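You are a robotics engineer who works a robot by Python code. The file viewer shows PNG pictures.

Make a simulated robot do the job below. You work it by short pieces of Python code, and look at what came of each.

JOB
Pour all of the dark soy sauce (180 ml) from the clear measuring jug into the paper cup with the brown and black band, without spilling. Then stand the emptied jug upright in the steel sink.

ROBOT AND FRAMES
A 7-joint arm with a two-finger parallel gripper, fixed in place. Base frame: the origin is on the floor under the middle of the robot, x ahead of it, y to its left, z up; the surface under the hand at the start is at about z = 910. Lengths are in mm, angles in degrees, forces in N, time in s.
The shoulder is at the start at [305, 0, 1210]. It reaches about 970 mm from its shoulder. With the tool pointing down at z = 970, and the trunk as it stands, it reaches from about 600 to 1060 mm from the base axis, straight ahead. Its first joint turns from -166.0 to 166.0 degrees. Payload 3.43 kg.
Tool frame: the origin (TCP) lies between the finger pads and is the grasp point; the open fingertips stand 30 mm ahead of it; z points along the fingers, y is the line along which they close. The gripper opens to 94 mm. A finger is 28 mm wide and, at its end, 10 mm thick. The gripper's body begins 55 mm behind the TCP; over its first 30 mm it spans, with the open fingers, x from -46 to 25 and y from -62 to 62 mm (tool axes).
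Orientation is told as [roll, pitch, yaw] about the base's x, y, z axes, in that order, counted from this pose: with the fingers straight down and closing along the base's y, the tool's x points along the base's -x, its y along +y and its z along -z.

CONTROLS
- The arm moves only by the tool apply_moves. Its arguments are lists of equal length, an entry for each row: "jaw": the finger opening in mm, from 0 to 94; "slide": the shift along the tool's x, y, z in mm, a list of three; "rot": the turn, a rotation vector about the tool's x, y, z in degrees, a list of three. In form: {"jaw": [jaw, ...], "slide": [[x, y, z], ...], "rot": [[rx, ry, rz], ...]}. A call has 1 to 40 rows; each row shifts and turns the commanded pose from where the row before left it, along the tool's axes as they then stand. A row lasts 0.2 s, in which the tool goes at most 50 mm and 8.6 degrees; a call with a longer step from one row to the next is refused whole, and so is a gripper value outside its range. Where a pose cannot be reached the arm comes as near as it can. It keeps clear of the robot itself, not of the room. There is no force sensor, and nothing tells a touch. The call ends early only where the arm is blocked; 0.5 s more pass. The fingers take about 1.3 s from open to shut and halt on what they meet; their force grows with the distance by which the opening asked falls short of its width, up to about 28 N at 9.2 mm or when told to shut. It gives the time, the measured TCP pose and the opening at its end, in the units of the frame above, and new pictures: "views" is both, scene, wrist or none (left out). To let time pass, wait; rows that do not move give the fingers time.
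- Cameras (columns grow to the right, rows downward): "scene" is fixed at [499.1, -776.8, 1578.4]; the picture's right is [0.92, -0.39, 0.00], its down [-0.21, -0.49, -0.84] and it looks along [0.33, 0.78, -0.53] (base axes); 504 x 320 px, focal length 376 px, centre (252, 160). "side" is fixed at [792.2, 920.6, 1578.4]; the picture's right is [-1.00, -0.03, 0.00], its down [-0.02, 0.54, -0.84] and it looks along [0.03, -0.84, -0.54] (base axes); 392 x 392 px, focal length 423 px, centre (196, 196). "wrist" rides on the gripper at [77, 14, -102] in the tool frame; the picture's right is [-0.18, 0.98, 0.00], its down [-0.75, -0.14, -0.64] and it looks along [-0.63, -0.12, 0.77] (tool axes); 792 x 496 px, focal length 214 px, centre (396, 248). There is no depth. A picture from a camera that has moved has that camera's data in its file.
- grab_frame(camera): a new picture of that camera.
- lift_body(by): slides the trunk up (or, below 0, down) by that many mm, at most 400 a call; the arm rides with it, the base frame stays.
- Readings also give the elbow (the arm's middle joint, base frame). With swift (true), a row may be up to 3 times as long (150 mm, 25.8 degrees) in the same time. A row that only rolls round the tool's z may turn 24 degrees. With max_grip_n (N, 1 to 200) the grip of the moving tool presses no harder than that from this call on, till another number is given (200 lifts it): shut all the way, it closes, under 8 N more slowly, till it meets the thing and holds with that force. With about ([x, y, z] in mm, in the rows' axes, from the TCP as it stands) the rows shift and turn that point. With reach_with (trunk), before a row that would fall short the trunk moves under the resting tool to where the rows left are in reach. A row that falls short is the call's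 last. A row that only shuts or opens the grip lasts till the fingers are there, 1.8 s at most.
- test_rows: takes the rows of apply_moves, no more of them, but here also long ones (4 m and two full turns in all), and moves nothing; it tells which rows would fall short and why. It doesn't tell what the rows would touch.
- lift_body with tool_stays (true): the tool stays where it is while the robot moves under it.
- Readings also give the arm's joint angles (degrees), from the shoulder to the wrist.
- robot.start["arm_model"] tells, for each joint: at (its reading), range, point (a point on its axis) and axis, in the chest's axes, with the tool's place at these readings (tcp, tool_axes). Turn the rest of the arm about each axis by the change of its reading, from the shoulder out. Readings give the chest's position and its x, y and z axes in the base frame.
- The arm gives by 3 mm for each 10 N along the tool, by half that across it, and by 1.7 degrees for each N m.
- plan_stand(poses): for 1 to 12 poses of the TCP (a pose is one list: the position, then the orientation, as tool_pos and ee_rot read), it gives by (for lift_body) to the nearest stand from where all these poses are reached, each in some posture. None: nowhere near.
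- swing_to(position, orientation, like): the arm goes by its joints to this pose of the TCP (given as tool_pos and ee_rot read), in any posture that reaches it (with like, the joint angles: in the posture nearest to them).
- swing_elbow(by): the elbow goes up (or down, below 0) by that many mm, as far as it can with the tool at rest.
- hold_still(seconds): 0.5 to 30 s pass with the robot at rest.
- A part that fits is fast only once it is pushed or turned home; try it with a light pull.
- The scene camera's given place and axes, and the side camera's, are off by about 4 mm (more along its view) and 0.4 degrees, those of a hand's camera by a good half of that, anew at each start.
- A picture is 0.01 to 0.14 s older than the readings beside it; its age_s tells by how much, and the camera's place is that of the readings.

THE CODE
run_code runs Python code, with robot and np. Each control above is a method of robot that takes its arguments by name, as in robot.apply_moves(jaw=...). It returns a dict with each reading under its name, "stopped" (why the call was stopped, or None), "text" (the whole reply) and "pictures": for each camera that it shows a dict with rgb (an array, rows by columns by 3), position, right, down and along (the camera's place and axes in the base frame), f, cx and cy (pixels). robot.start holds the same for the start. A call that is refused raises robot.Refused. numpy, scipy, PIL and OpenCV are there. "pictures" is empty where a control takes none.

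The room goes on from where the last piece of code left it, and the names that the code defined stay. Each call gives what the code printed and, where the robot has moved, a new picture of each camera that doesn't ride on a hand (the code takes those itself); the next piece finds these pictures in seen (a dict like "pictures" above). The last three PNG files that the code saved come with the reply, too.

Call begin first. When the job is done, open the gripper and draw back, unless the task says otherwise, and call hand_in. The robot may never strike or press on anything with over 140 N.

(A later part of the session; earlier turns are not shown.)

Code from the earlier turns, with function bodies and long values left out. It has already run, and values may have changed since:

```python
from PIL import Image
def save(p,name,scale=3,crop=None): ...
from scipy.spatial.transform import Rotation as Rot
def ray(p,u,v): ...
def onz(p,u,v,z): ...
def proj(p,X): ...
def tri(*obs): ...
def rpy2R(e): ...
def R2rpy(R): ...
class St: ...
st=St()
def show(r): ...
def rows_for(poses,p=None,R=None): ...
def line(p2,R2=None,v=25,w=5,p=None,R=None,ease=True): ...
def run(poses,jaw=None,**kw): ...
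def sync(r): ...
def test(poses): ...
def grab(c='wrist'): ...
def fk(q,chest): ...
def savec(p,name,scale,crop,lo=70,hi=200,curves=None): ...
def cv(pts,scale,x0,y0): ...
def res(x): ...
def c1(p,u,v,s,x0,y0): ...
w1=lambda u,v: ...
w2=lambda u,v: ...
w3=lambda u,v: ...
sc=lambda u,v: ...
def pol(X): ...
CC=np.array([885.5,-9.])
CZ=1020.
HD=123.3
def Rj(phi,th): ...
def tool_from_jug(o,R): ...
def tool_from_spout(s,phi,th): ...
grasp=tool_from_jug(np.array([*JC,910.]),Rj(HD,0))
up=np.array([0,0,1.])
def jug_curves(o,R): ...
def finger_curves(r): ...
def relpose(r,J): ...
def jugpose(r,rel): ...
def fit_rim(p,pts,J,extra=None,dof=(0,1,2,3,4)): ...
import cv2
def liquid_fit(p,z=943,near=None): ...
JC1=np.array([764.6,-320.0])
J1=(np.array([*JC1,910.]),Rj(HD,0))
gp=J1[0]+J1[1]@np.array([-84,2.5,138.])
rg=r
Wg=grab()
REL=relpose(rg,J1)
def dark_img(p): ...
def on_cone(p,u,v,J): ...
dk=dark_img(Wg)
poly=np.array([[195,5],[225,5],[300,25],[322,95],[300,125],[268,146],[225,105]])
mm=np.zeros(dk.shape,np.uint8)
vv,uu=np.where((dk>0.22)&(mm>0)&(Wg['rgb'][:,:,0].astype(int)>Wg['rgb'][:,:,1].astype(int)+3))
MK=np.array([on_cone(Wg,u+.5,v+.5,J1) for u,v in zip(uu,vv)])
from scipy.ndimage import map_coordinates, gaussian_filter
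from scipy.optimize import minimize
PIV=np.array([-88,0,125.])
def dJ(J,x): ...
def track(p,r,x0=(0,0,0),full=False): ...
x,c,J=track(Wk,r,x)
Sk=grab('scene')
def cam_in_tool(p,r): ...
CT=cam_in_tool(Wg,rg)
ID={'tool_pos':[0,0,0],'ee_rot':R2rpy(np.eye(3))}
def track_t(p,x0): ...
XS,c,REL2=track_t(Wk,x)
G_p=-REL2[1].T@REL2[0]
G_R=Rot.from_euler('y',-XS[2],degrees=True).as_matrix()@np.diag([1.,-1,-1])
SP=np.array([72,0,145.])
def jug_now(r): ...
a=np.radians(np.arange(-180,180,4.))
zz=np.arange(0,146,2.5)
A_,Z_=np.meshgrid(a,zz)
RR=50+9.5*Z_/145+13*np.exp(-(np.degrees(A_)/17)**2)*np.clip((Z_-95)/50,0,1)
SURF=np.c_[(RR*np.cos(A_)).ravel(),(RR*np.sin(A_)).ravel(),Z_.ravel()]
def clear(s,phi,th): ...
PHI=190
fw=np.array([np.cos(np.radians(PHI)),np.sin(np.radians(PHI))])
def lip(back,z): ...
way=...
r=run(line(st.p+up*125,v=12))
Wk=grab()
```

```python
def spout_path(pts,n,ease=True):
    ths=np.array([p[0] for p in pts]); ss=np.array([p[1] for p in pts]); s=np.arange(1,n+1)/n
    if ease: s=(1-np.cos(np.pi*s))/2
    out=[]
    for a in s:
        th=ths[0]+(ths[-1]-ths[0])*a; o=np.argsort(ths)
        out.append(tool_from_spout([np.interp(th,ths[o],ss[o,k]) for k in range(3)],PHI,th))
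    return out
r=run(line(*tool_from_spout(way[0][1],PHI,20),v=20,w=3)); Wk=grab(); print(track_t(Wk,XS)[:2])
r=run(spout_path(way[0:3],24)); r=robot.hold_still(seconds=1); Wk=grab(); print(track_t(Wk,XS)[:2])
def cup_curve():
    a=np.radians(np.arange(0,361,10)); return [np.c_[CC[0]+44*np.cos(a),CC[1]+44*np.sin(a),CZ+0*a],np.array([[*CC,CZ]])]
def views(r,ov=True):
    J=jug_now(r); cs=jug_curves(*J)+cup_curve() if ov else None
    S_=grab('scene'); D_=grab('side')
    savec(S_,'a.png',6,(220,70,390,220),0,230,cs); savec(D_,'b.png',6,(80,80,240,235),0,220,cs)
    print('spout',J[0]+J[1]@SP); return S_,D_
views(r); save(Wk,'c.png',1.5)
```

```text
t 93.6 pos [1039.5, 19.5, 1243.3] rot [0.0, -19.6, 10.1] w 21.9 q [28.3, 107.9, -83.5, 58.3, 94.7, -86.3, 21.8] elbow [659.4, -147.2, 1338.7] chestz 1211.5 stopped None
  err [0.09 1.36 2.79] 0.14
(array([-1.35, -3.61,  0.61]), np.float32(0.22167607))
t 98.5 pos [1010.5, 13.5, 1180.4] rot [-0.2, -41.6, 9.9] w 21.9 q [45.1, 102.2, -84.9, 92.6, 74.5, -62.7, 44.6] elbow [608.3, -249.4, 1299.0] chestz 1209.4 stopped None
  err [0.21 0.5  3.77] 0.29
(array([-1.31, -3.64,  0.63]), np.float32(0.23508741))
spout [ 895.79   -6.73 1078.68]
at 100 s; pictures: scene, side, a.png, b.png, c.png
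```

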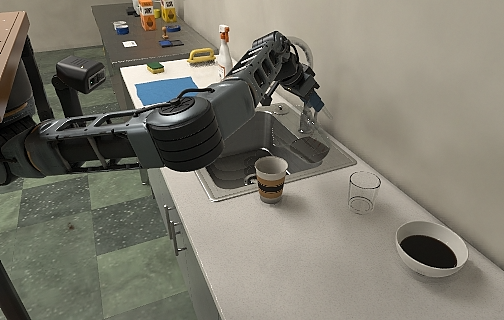

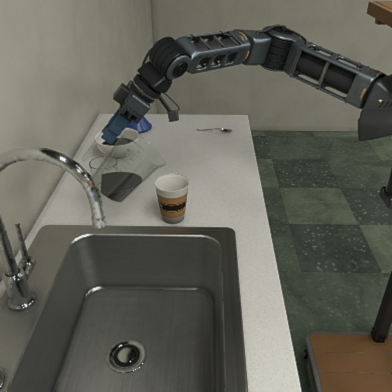

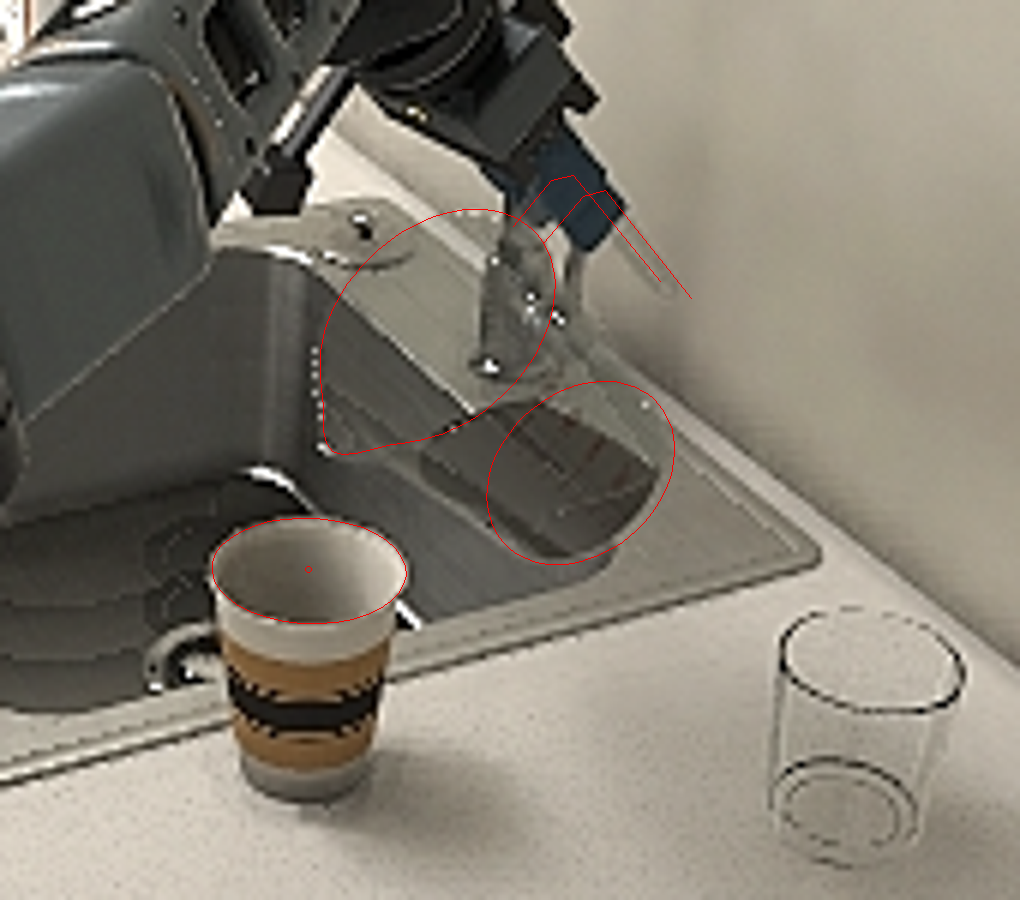

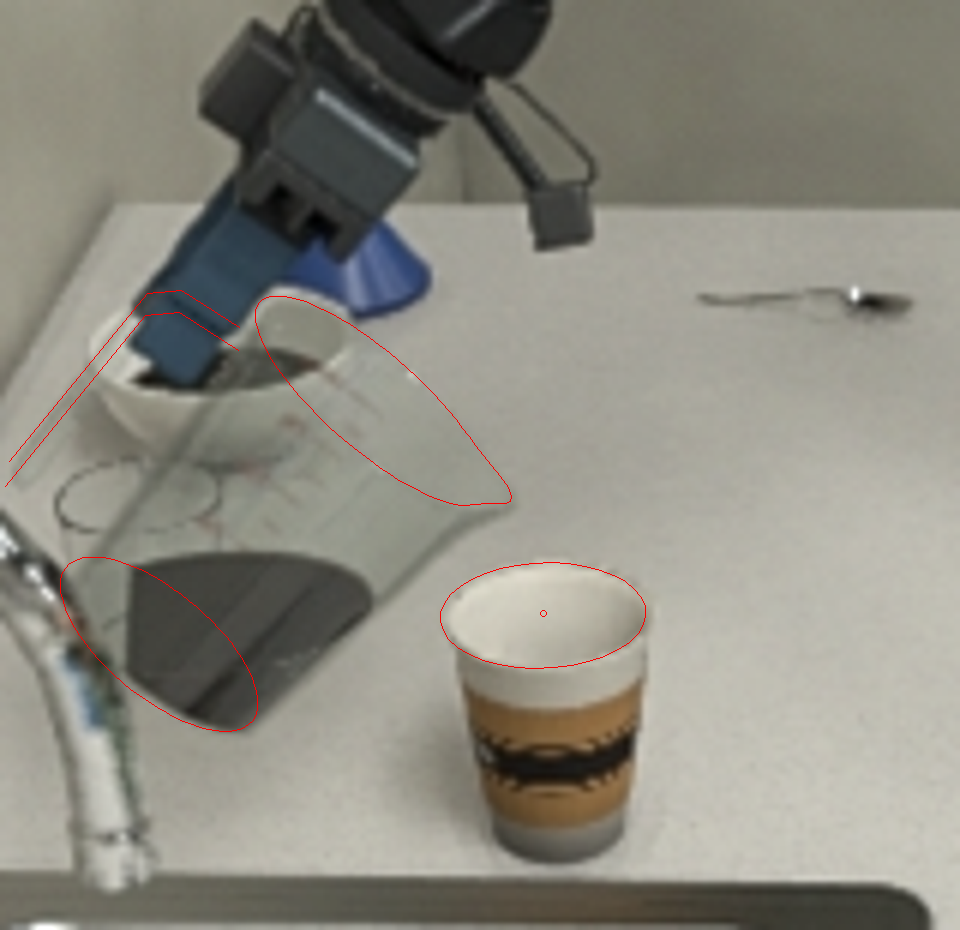

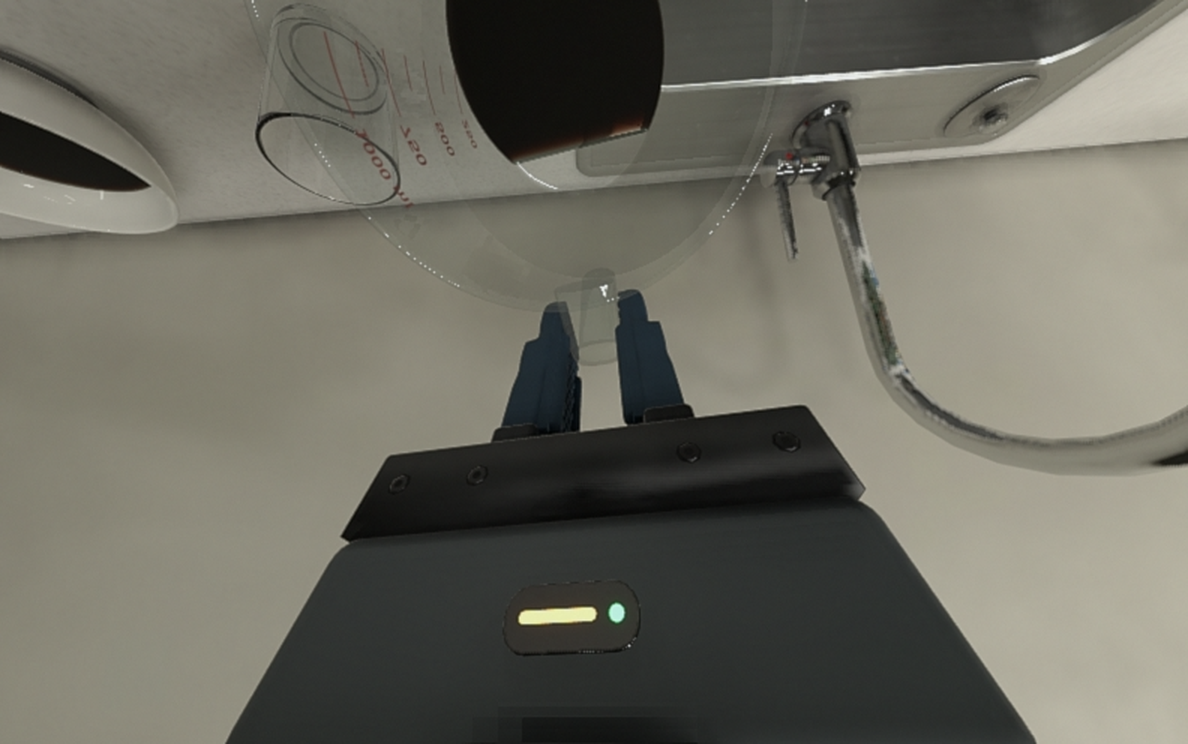

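```python
way=[(42,lip(10,1075)),(54,lip(9,1044)),(62,lip(9,1037)),(76,lip(9,1034)),(90,lip(7,1034)),(105,lip(5,1035))]
r=run(spout_path(way[0:2],18)); r=robot.hold_still(seconds=1.5); Wk=grab(); print(track_t(Wk,XS)[:2])
views(r); save(Wk,'c.png',1.5)
pour1=spout_path(way[1:4],40,ease=False); pour2=spout_path(way[3:],40,ease=False)
test(pour1[3::4]+pour2[3::4])
```

```text
t 103.3 pos [986.7, 9.2, 1170.7] rot [-0.2, -53.6, 10.2] w 21.9 q [51.5, 98.9, -85.1, 105.4, 57.3, -56.7, 56.9] elbow [584.5, -286.9, 1274.2] chestz 1206.2 stopped None
  err [0.72 0.48 3.02] 0.16
(array([-1.27, -3.59,  0.67]), np.float32(0.22824624))
spout [ 895.17   -7.05 1047.03]
every row is in reach
at 105 s; pictures: scene, side, a.png, b.png, c.png
```

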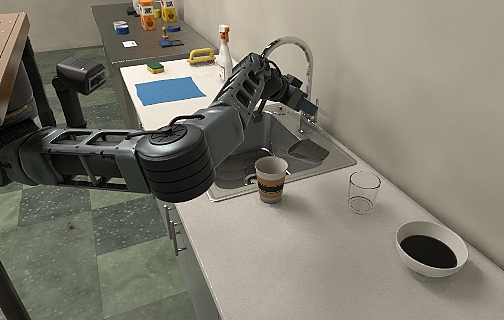

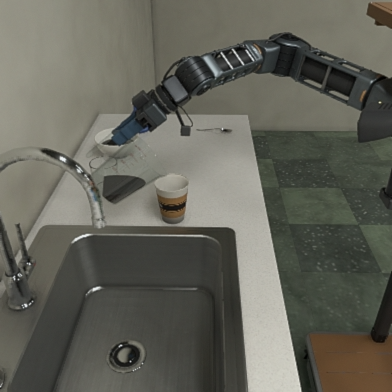

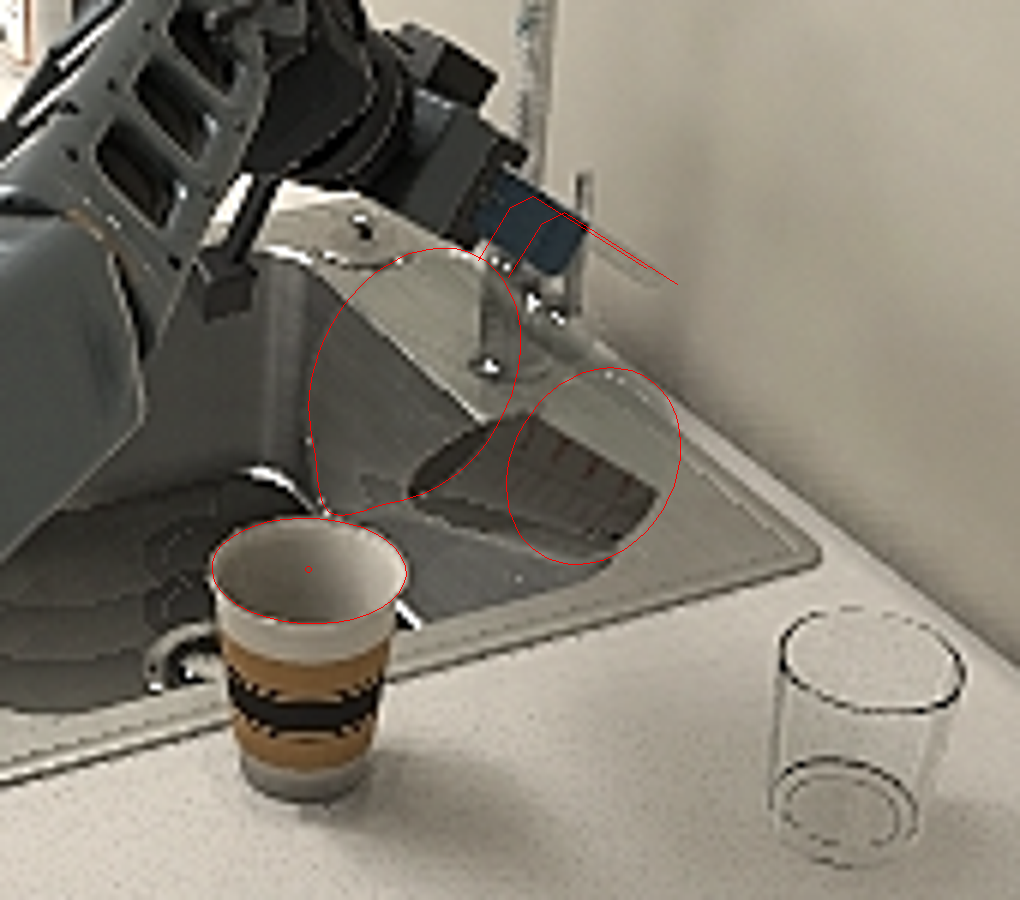

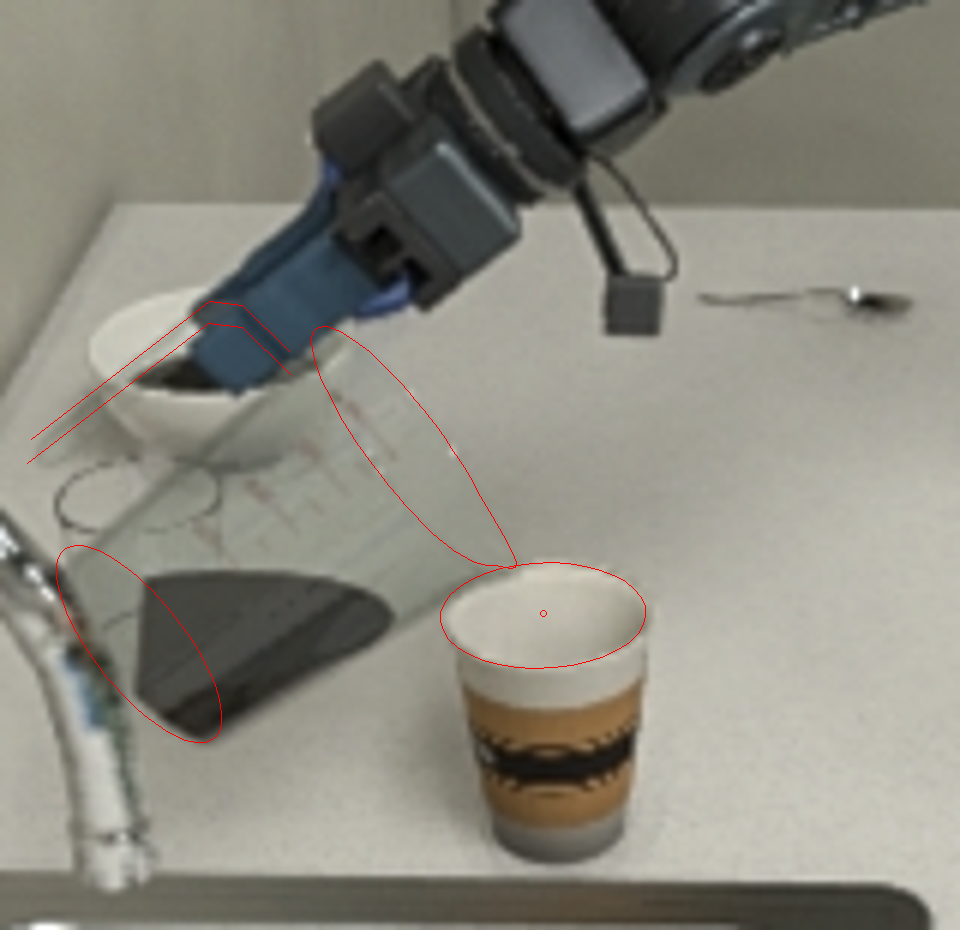

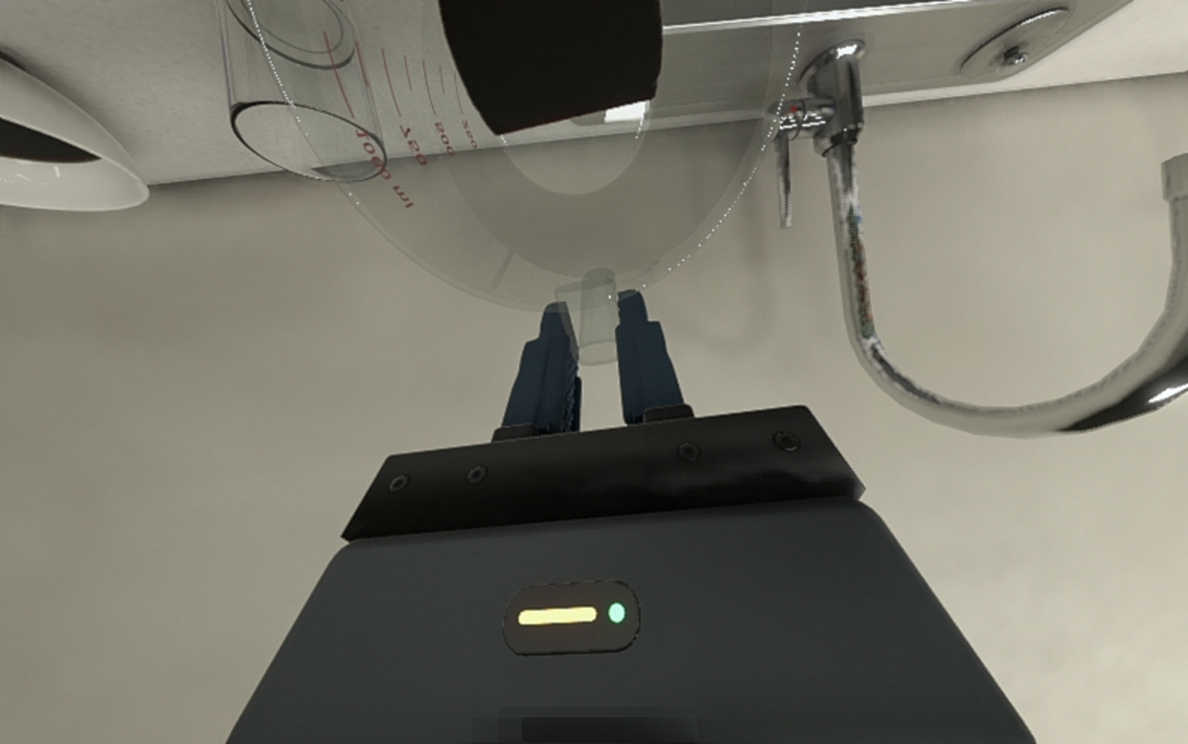

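```python
way=[(54,lip(9,1044)),(60,lip(7,1039)),(68,lip(7,1036)),(80,lip(7,1034)),(90,lip(6,1034)),(105,lip(5,1035))]
r=run(spout_path(way[0:2],12)); r=robot.hold_still(seconds=0.7)
r1=run(spout_path(way[1:4],40,ease=False),views='scene'); Dm=grab('side')
r2=run(spout_path(way[3:],40,ease=False))
r=robot.hold_still(seconds=4); Wk=grab(); print(track_t(Wk,XS)[:2])
S_,D_=views(r,False)
im1=Image.fromarray(r1['pictures']['scene']['rgb']).crop((220,100,360,220)).resize((840,720),Image.BICUBIC); im2=Image.fromarray(Dm['rgb']).crop((90,115,230,235)).resize((840,720),Image.BICUBIC)
im=Image.new('RGB',(1680,720)); im.paste(im1,(0,0)); im.paste(im2,(840,0)); im.save('c.png')
```

```text
t 108.3 pos [971.2, 6.4, 1175.2] rot [0.6, -59.5, 9.2] w 21.9 q [54.5, 96.2, -84.7, 111.1, 47.8, -55.6, 62.6] elbow [568.4, -303.8, 1258.4] chestz 1210.1 stopped None
  err [0.42 0.36 3.48] 0.42
t 117.4 pos [920.8, -2.8, 1188.2] rot [-0.5, -79.7, 10.2] w 21.9 q [62.0, 83.0, -83.9, 125.9, 16.4, -56.7, 71.9] elbow [522.5, -334.8, 1173.3] chestz 1214.9 stopped None
  err [-0.55 -0.12  2.26] 0.36
t 126.5 pos [854.7, -15.2, 1186.1] rot [179.9, -75.3, -170.1] w 21.9 q [71.2, 60.5, -88.4, 135.1, -21.2, -47.5, 74.1] elbow [454.8, -319.3, 1019.1] chestz 1213.9 stopped None
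  err [ 1.27 -0.54  0.97] 0.28
(array([-1.29, -3.54,  0.63]), np.float32(0.22574422))
spout [ 891.96   -8.66 1036.13]
at 130 s; pictures: scene, side, a.png, b.png, c.png
```

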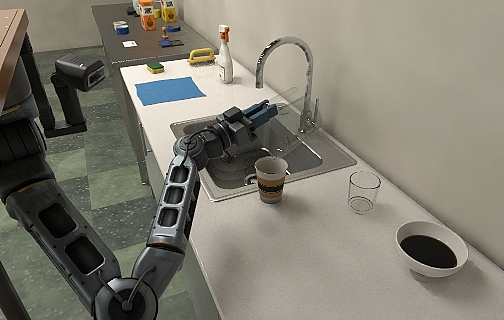

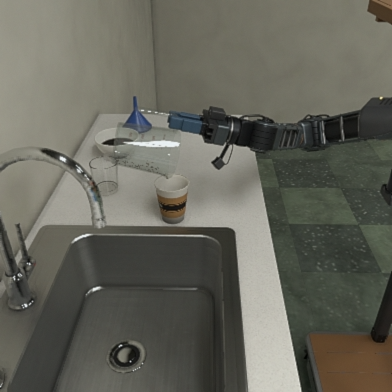

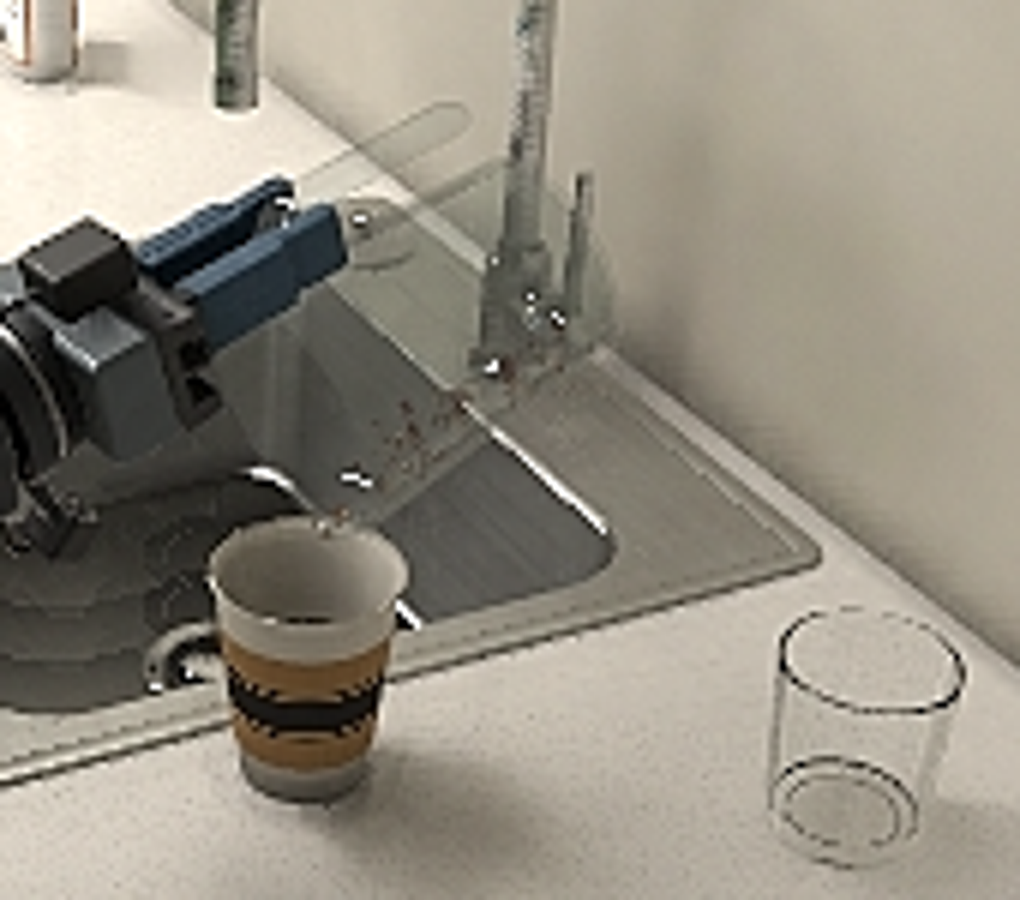

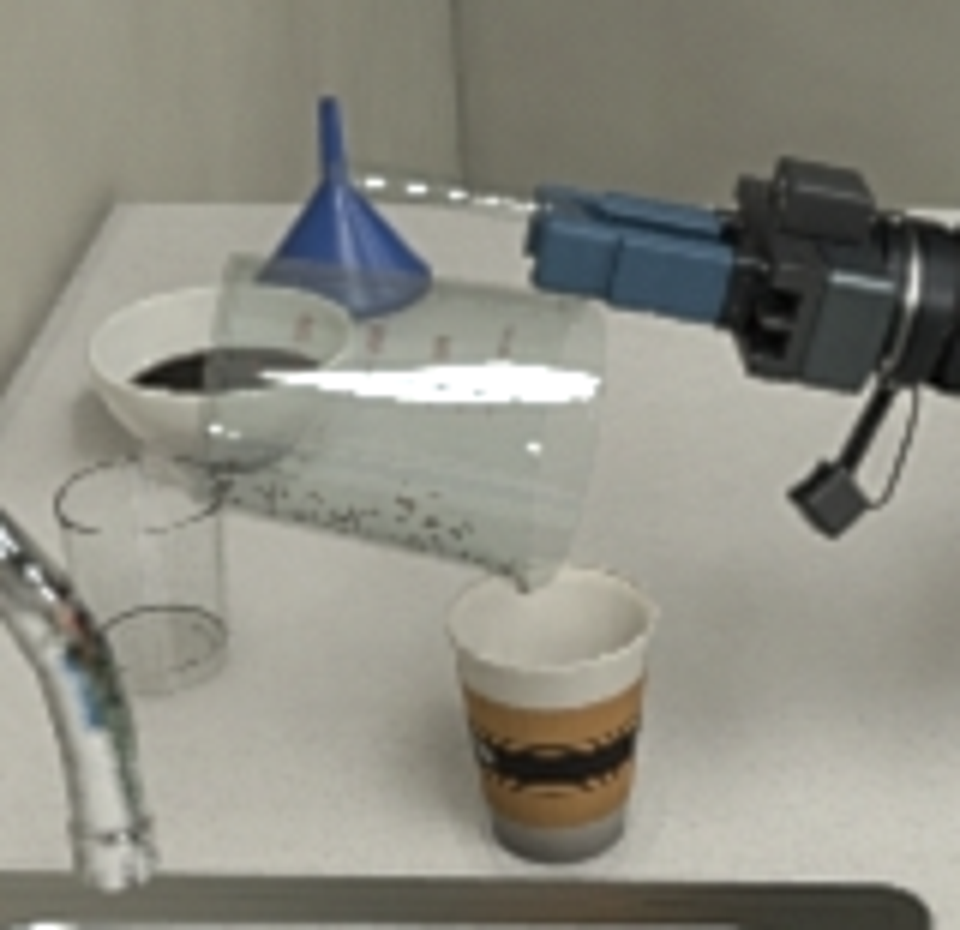

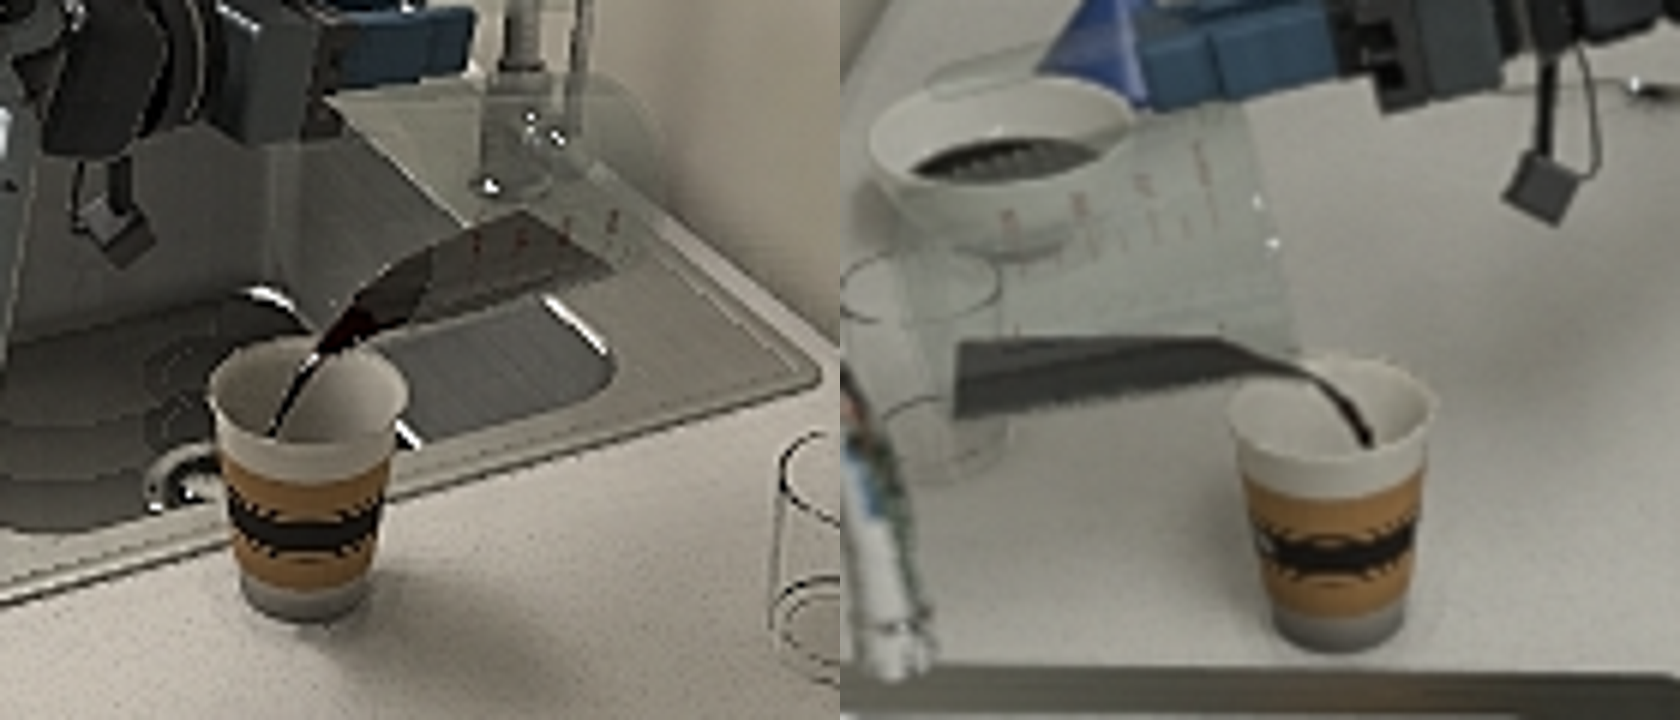

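```python
w2=[(105,lip(5,1035)),(113,lip(4,1039))]
pp=spout_path(w2,16); test(pp[3::4])
r=run(pp); r=robot.hold_still(seconds=15); Wk=grab(); print(track_t(Wk,XS)[:2])
S_,D_=views(r,False); save(Wk,'c.png',3,(200,0,560,270))
```

```text
every row is in reach
t 134.1 pos [833.3, -18.7, 1185.5] rot [179.5, -67.4, -169.6] w 21.9 q [75.3, 51.9, -90.6, 135.9, -34.1, -40.2, 76.3] elbow [422.6, -297.0, 969.8] chestz 1216.8 stopped None
  err [ 1.07 -0.31  3.06] 0.22
(array([-1.29, -3.62,  0.57]), np.float32(0.22730634))
spout [ 890.67   -8.06 1042.25]
at 149 s; pictures: scene, side, a.png, b.png, c.png
```

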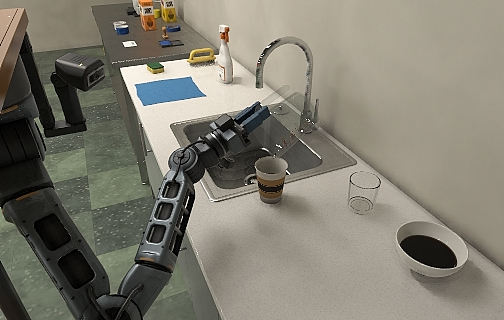

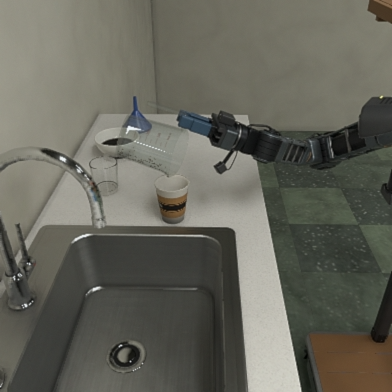

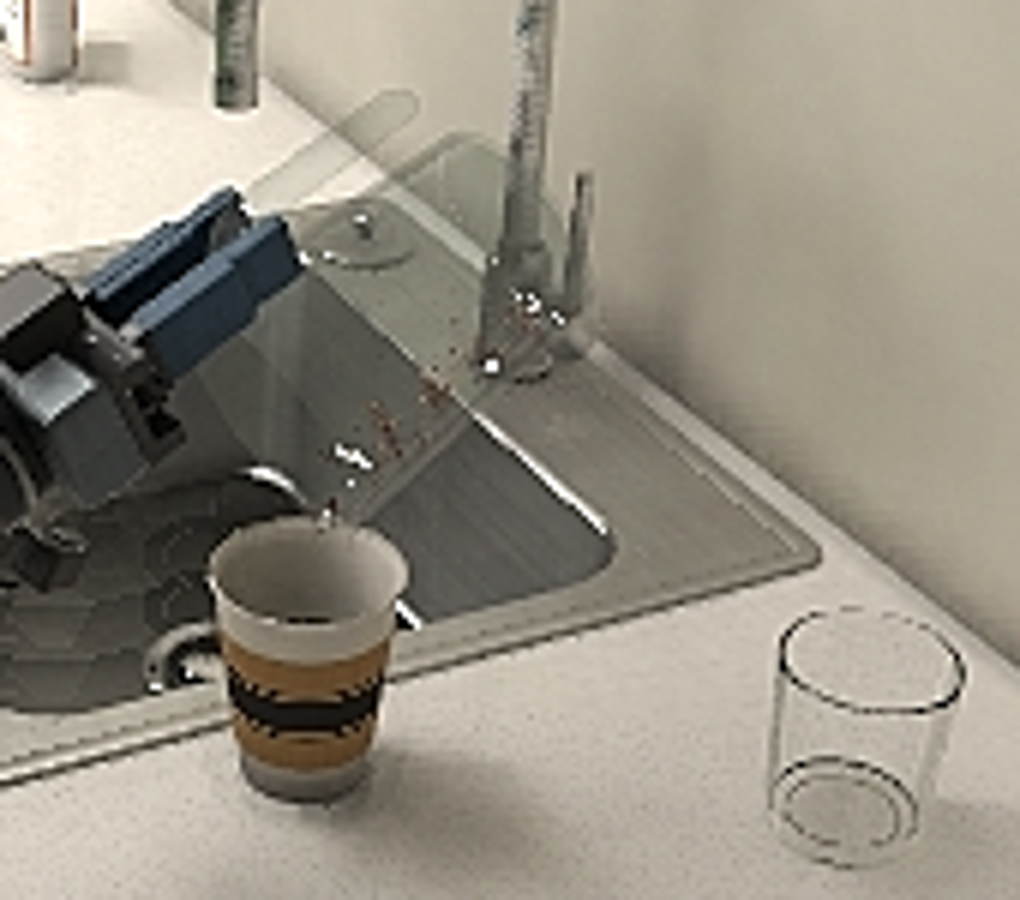

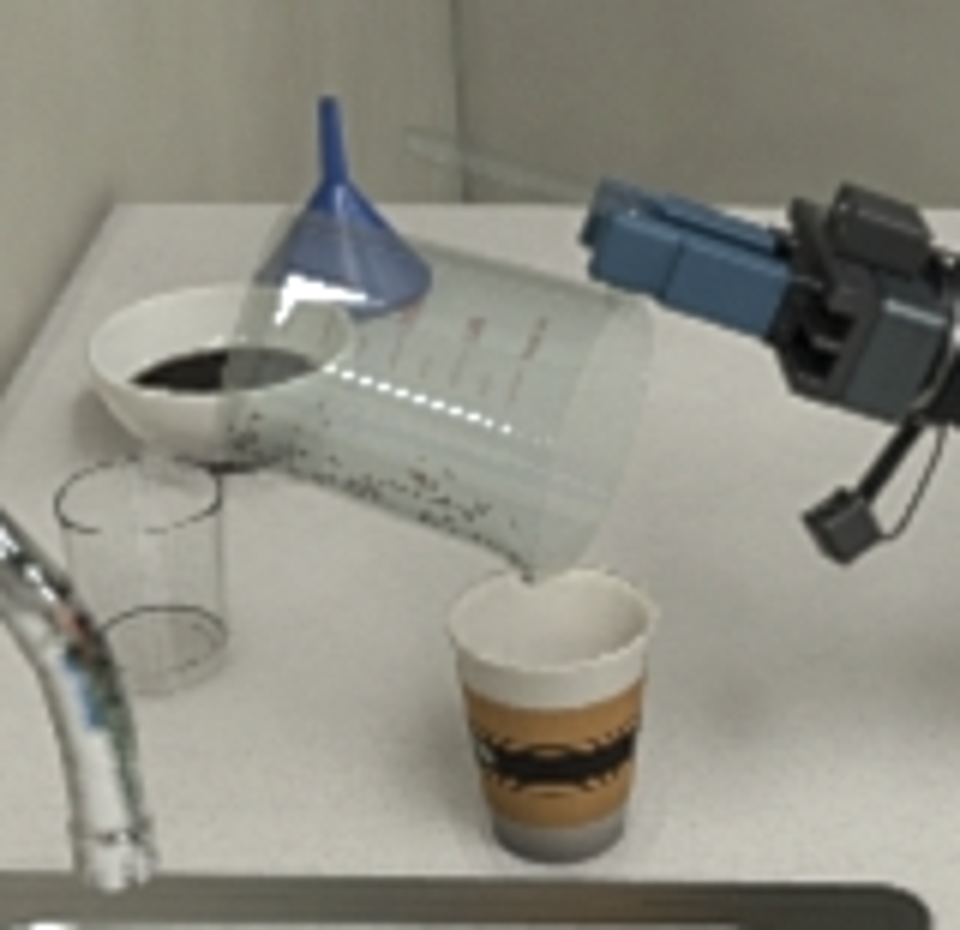

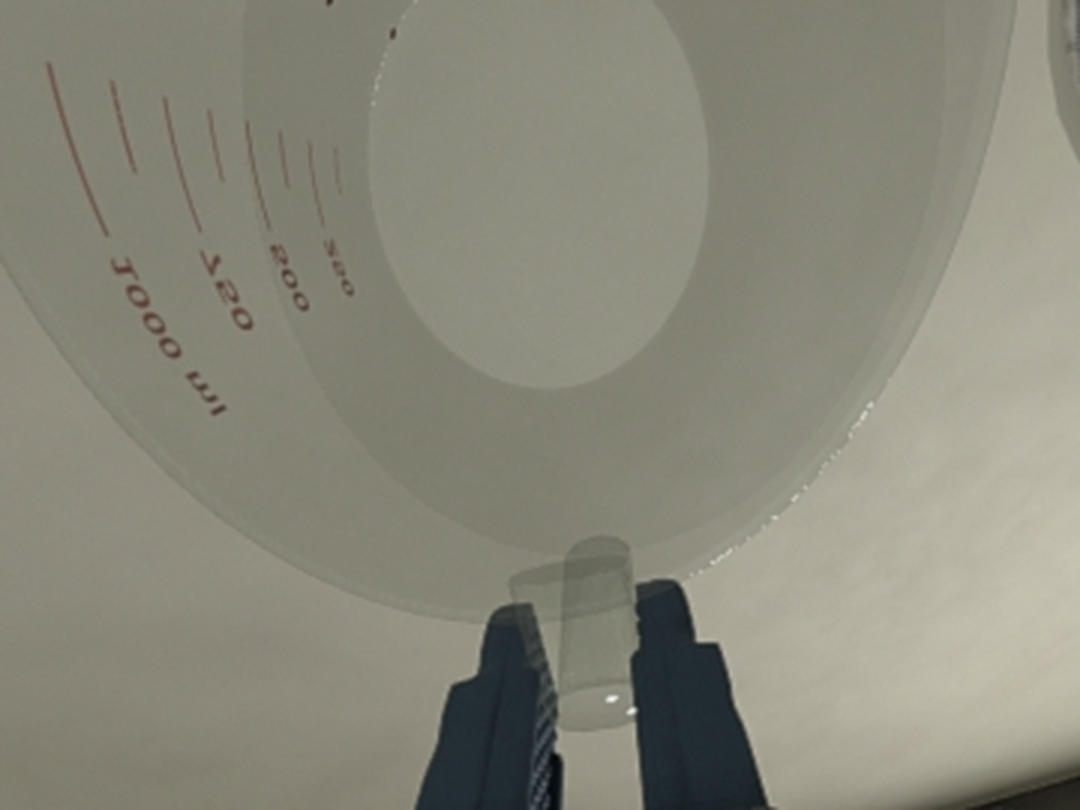

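```python
wb=[(113,lip(4,1039)),(90,lip(5,1044)),(62,lip(7,1055)),(42,lip(10,1090)),(30,lip(10,1140)),(20,lip(10,1195))]
print([clear(s,PHI,th) for th,s in wb])
r=run(spout_path(wb[:3],30)); robot.hold_still(seconds=1)
r=run(spout_path(wb[2:],28))
PS=112; SC=np.array([865.,228.])
def at_sink(z): return tool_from_jug(np.array([*SC,z]),Rj(PS,0))
mid=tool_from_jug(np.array([850,30,1065.]),Rj(155,0))
path=line(*mid,v=20,w=4); path+=line(*at_sink(1050),v=20,w=4,p=mid[0],R=mid[1])
down=line(*at_sink(740),v=20,p=path[-1][0],R=path[-1][1])
t=np.linspace(0,np.pi,30); FAU=np.vstack([np.c_[np.full(10,988),np.full(10,303),np.linspace(1110,1175,10)],np.c_[1082-94*np.cos(t),np.full(30,301),1175+85*np.sin(t)],np.c_[np.full(20,1176),np.full(20,300),np.linspace(910,1175,20)]])
HAND=np.array([[x_,y_,z_] for x_ in(-50,0,45) for y_ in(-62,0,62) for z_ in(-55,-100,-150,-200,-250)]+[[105,y_,z_] for y_ in(-10,40) for z_ in(-90,-130)])
from scipy.spatial.distance import cdist
dm=[]
for p_,R_ in path+down:
    Rq=R_@G_R.T; X=np.vstack([p_+HAND@R_.T,(SURF[::7]-G_p)@Rq.T+p_])
    dm.append((cdist(X,FAU).min()-13,np.hypot(np.maximum(np.hypot(*(X[:,:2]-CC).T)-45,0),np.maximum(X[:,2]-CZ,0)).min()))
print('tap, cup clearance',np.min(dm,0))
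test([mid,at_sink(1050),at_sink(900),at_sink(735)])
```

```text
[(np.float64(18.5), 1039), (np.float64(23.5), 1044), (np.float64(27.4), 1006), (np.float64(38.2), 997), (np.float64(50.0), 1025), (np.float64(58.2), 1066)]
t 155.3 pos [967.5, 5.9, 1192.5] rot [0.3, -61.8, 9.9] w 21.9 q [55.4, 96.5, -83.6, 112.6, 46.2, -55.5, 63.6] elbow [564.8, -306.2, 1265.7] chestz 1213.3 stopped None
  err [1.33 0.68 2.08] 0.37
t 162.2 pos [1039.9, 18.5, 1247.9] rot [0.2, -20.1, 10.2] w 21.9 q [28.7, 108.2, -84.1, 59.0, 95.4, -85.5, 22.0] elbow [657.1, -148.8, 1348.0] chestz 1215.6 stopped None
  err [0.49 0.36 2.39] 0.68
tap, cup clearance [71.23 41.9 ]
every row is in reach
at 162 s; pictures: scene, side
```

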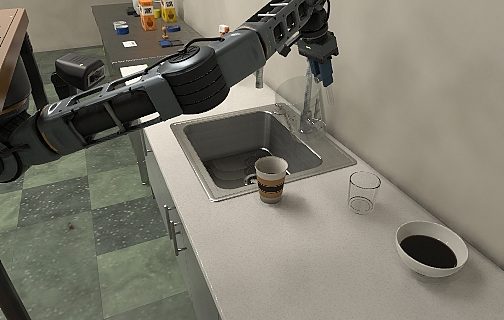

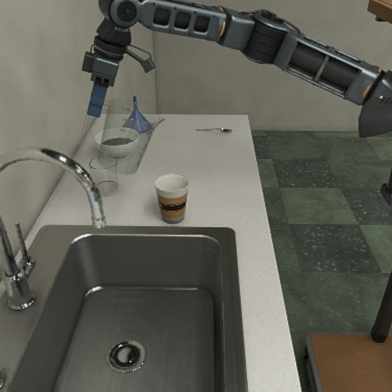

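```python
r=run(path); Wk=grab(); print(track_t(Wk,XS)[:2])
r=run(line(*at_sink(900),v=15)); r=robot.hold_still(seconds=0.5); Wk=grab(); print(track_t(Wk,XS)[:2])
J=jug_now(r); tgtJ=(np.array([*SC,740.]),Rj(PS,0))
savec(Wk,'a.png',2,(0,0,792,400),0,255,jug_curves(*tgtJ)[1:2])
savec(grab('side'),'b.png',3,(0,0,392,392),0,220,jug_curves(*J)+jug_curves(*tgtJ)[1:2])
```

```text
t 169.3 pos [897.1, 149.5, 1194.0] rot [0.3, 0.4, -67.8] w 21.9 q [25.0, 110.7, -89.1, 79.5, 110.3, -94.0, 123.3] elbow [661.9, -122.5, 1360.2] chestz 1215.3 stopped None
  err [ 1.11 -1.79  1.57] 0.37
(array([-1.27, -3.61,  0.6 ]), np.float32(0.25720808))
t 172.8 pos [896.5, 151.6, 1043.0] rot [0.3, 0.4, -67.8] w 21.9 q [25.6, 99.7, -96.6, 86.2, 100.2, -83.6, 127.3] elbow [682.8, -135.9, 1280.7] chestz 1215.4 stopped None
  err [0.51 0.31 0.57] 0.37
(array([-1.29, -3.58,  0.54]), np.float32(0.13878958))
at 173 s; pictures: scene, side, a.png, b.png
```

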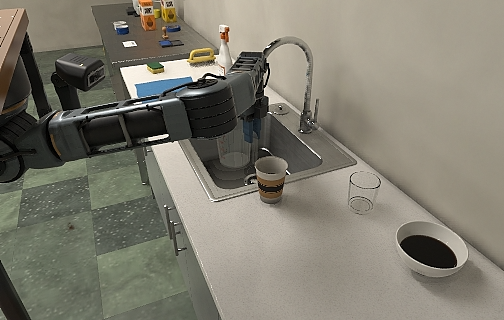

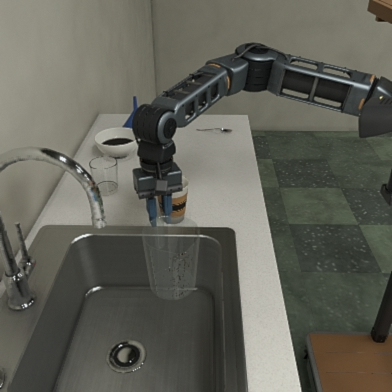

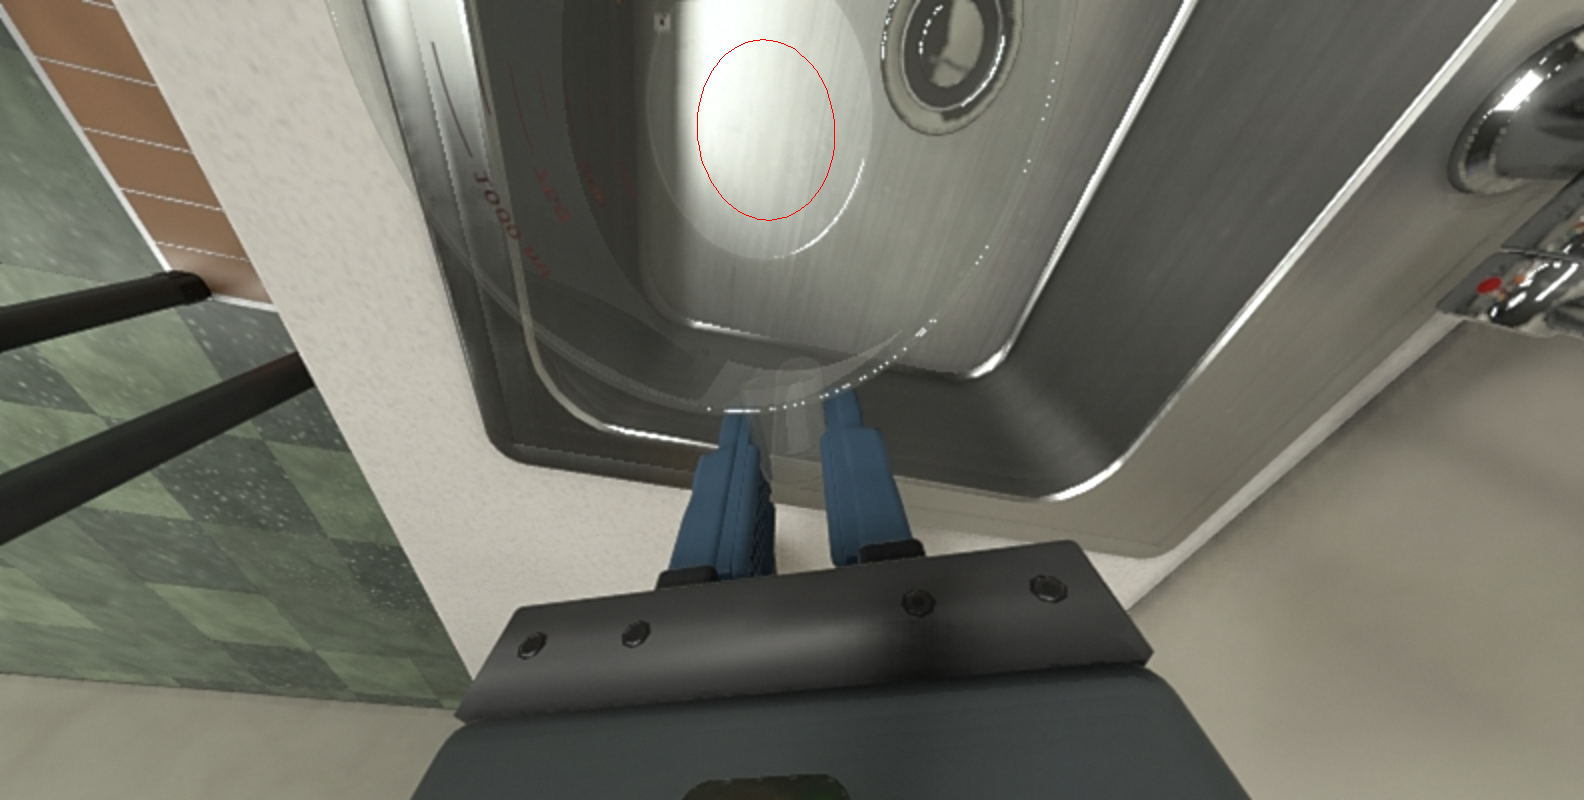

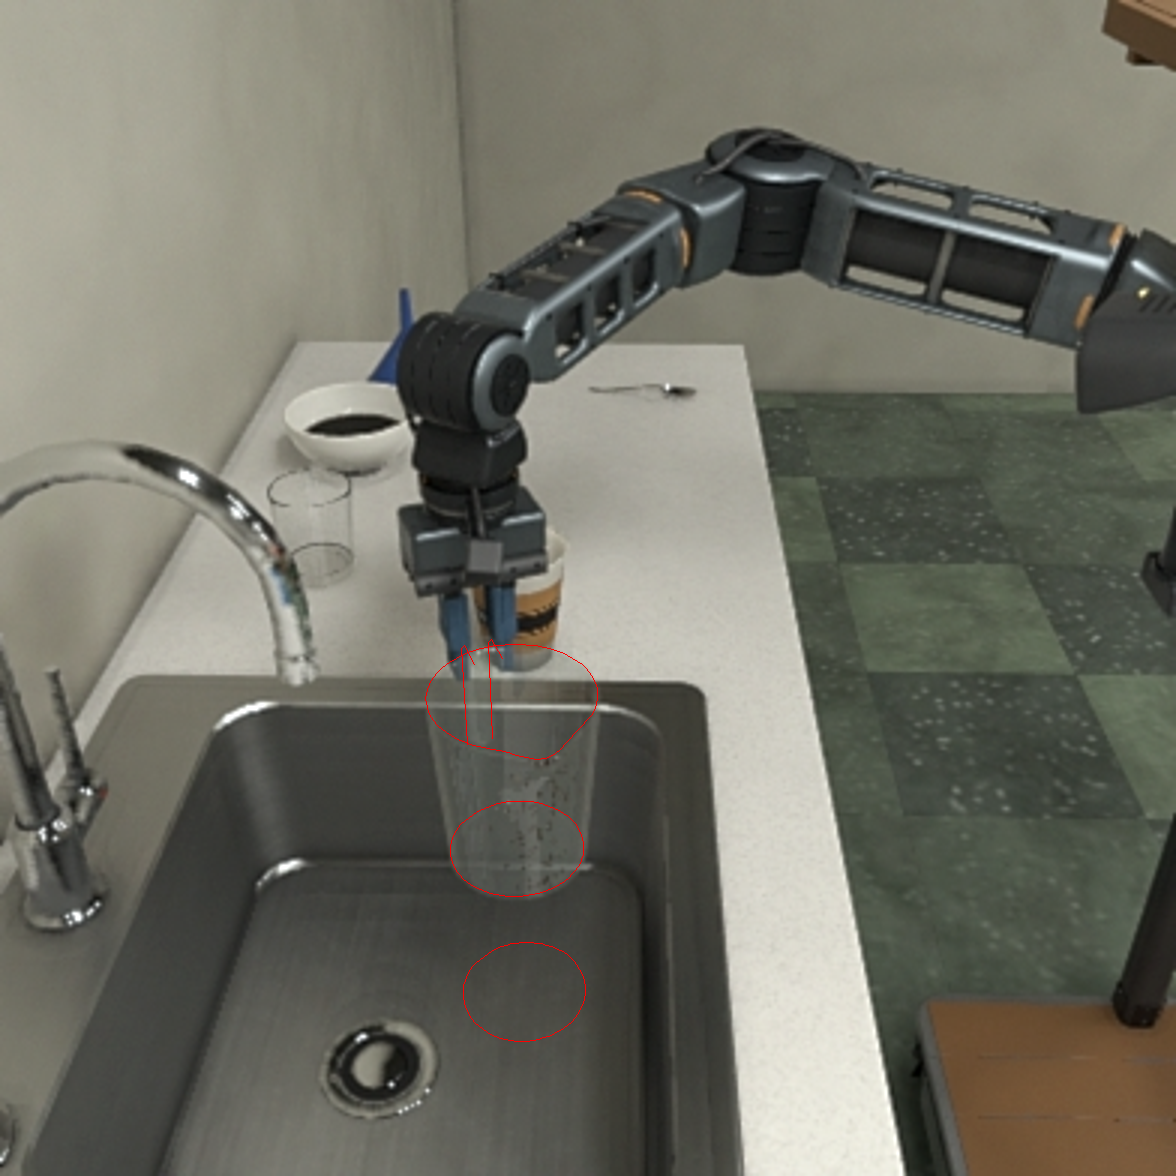

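```python
r=run(line(*at_sink(765),v=12)); r=robot.hold_still(seconds=0.5); Wk=grab(); x0=track_t(Wk,XS)[0]; print(x0)
for z in np.arange(759,733,-3.):
    r=run(line(*at_sink(z),v=2)); r=robot.hold_still(seconds=0.5); Wk=grab(); x,c,_=track_t(Wk,XS)
    J=jug_now(r); tilt=Rot.from_matrix(Rj(PS,0).T@J[1]).as_rotvec(degrees=True)
    print('  z',z,'bottom',J[0],'tilt',tilt,'slip',x-x0,c,r['gripper_width'])
    if abs(x[2]-x0[2])>0.4 or abs(x[1]-x0[1])>0.6 or J[0][2]-z>3.5: break
savec(Wk,'a.png',2,(0,0,792,400),0,255)
savec(grab('side'),'b.png',5,(90,170,260,392),0,180)
```

```text
t 177.5 pos [897.0, 151.8, 909.6] rot [0.3, 0.4, -67.8] w 21.9 q [24.1, 90.8, -104.9, 84.6, 92.3, -74.7, 127.9] elbow [689.9, -129.6, 1208.1] chestz 1209.0 stopped None
  err [1.01 0.51 2.17] 0.37
[-1.28 -3.64  0.61]
t 179.3 pos [897.4, 153.6, 903.5] rot [0.3, 0.4, -67.8] w 21.9 q [23.9, 90.2, -105.2, 84.3, 91.8, -74.4, 127.9] elbow [689.3, -127.9, 1201.4] chestz 1209.0 stopped None
  err [1.41 2.31 2.07] 0.37
  z 759.0 bottom [866.92 230.27 760.94] tilt [-0.3   0.09  0.2 ] slip [-0. -0.  0.] 0.08352469 21.9
t 180.7 pos [897.9, 154.8, 900.0] rot [0.3, 0.4, -67.8] w 21.9 q [23.7, 89.9, -105.3, 83.8, 91.6, -74.3, 127.7] elbow [686.8, -128.5, 1199.9] chestz 1209.0 stopped None
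  err [1.91 3.51 1.57] 0.37
  z 756.0 bottom [867.52 231.47 757.44] tilt [-0.3   0.09  0.2 ] slip [ 0.01 -0.14 -0.01] 0.082272336 21.9
t 182.3 pos [898.4, 151.3, 898.2] rot [0.3, 0.4, -67.8] w 21.9 q [23.8, 89.7, -105.4, 83.8, 91.4, -74.2, 127.6] elbow [688.4, -127.5, 1200.9] chestz 1209.0 stopped None
  err [2.41 0.01 2.77] 0.37
  z 753.0 bottom [867.92 228.17 755.64] tilt [-0.3   0.09  0.2 ] slip [-3.94 -7.17 -4.44] 0.07283963 21.9
at 183 s; pictures: scene, side, a.png, b.png
```

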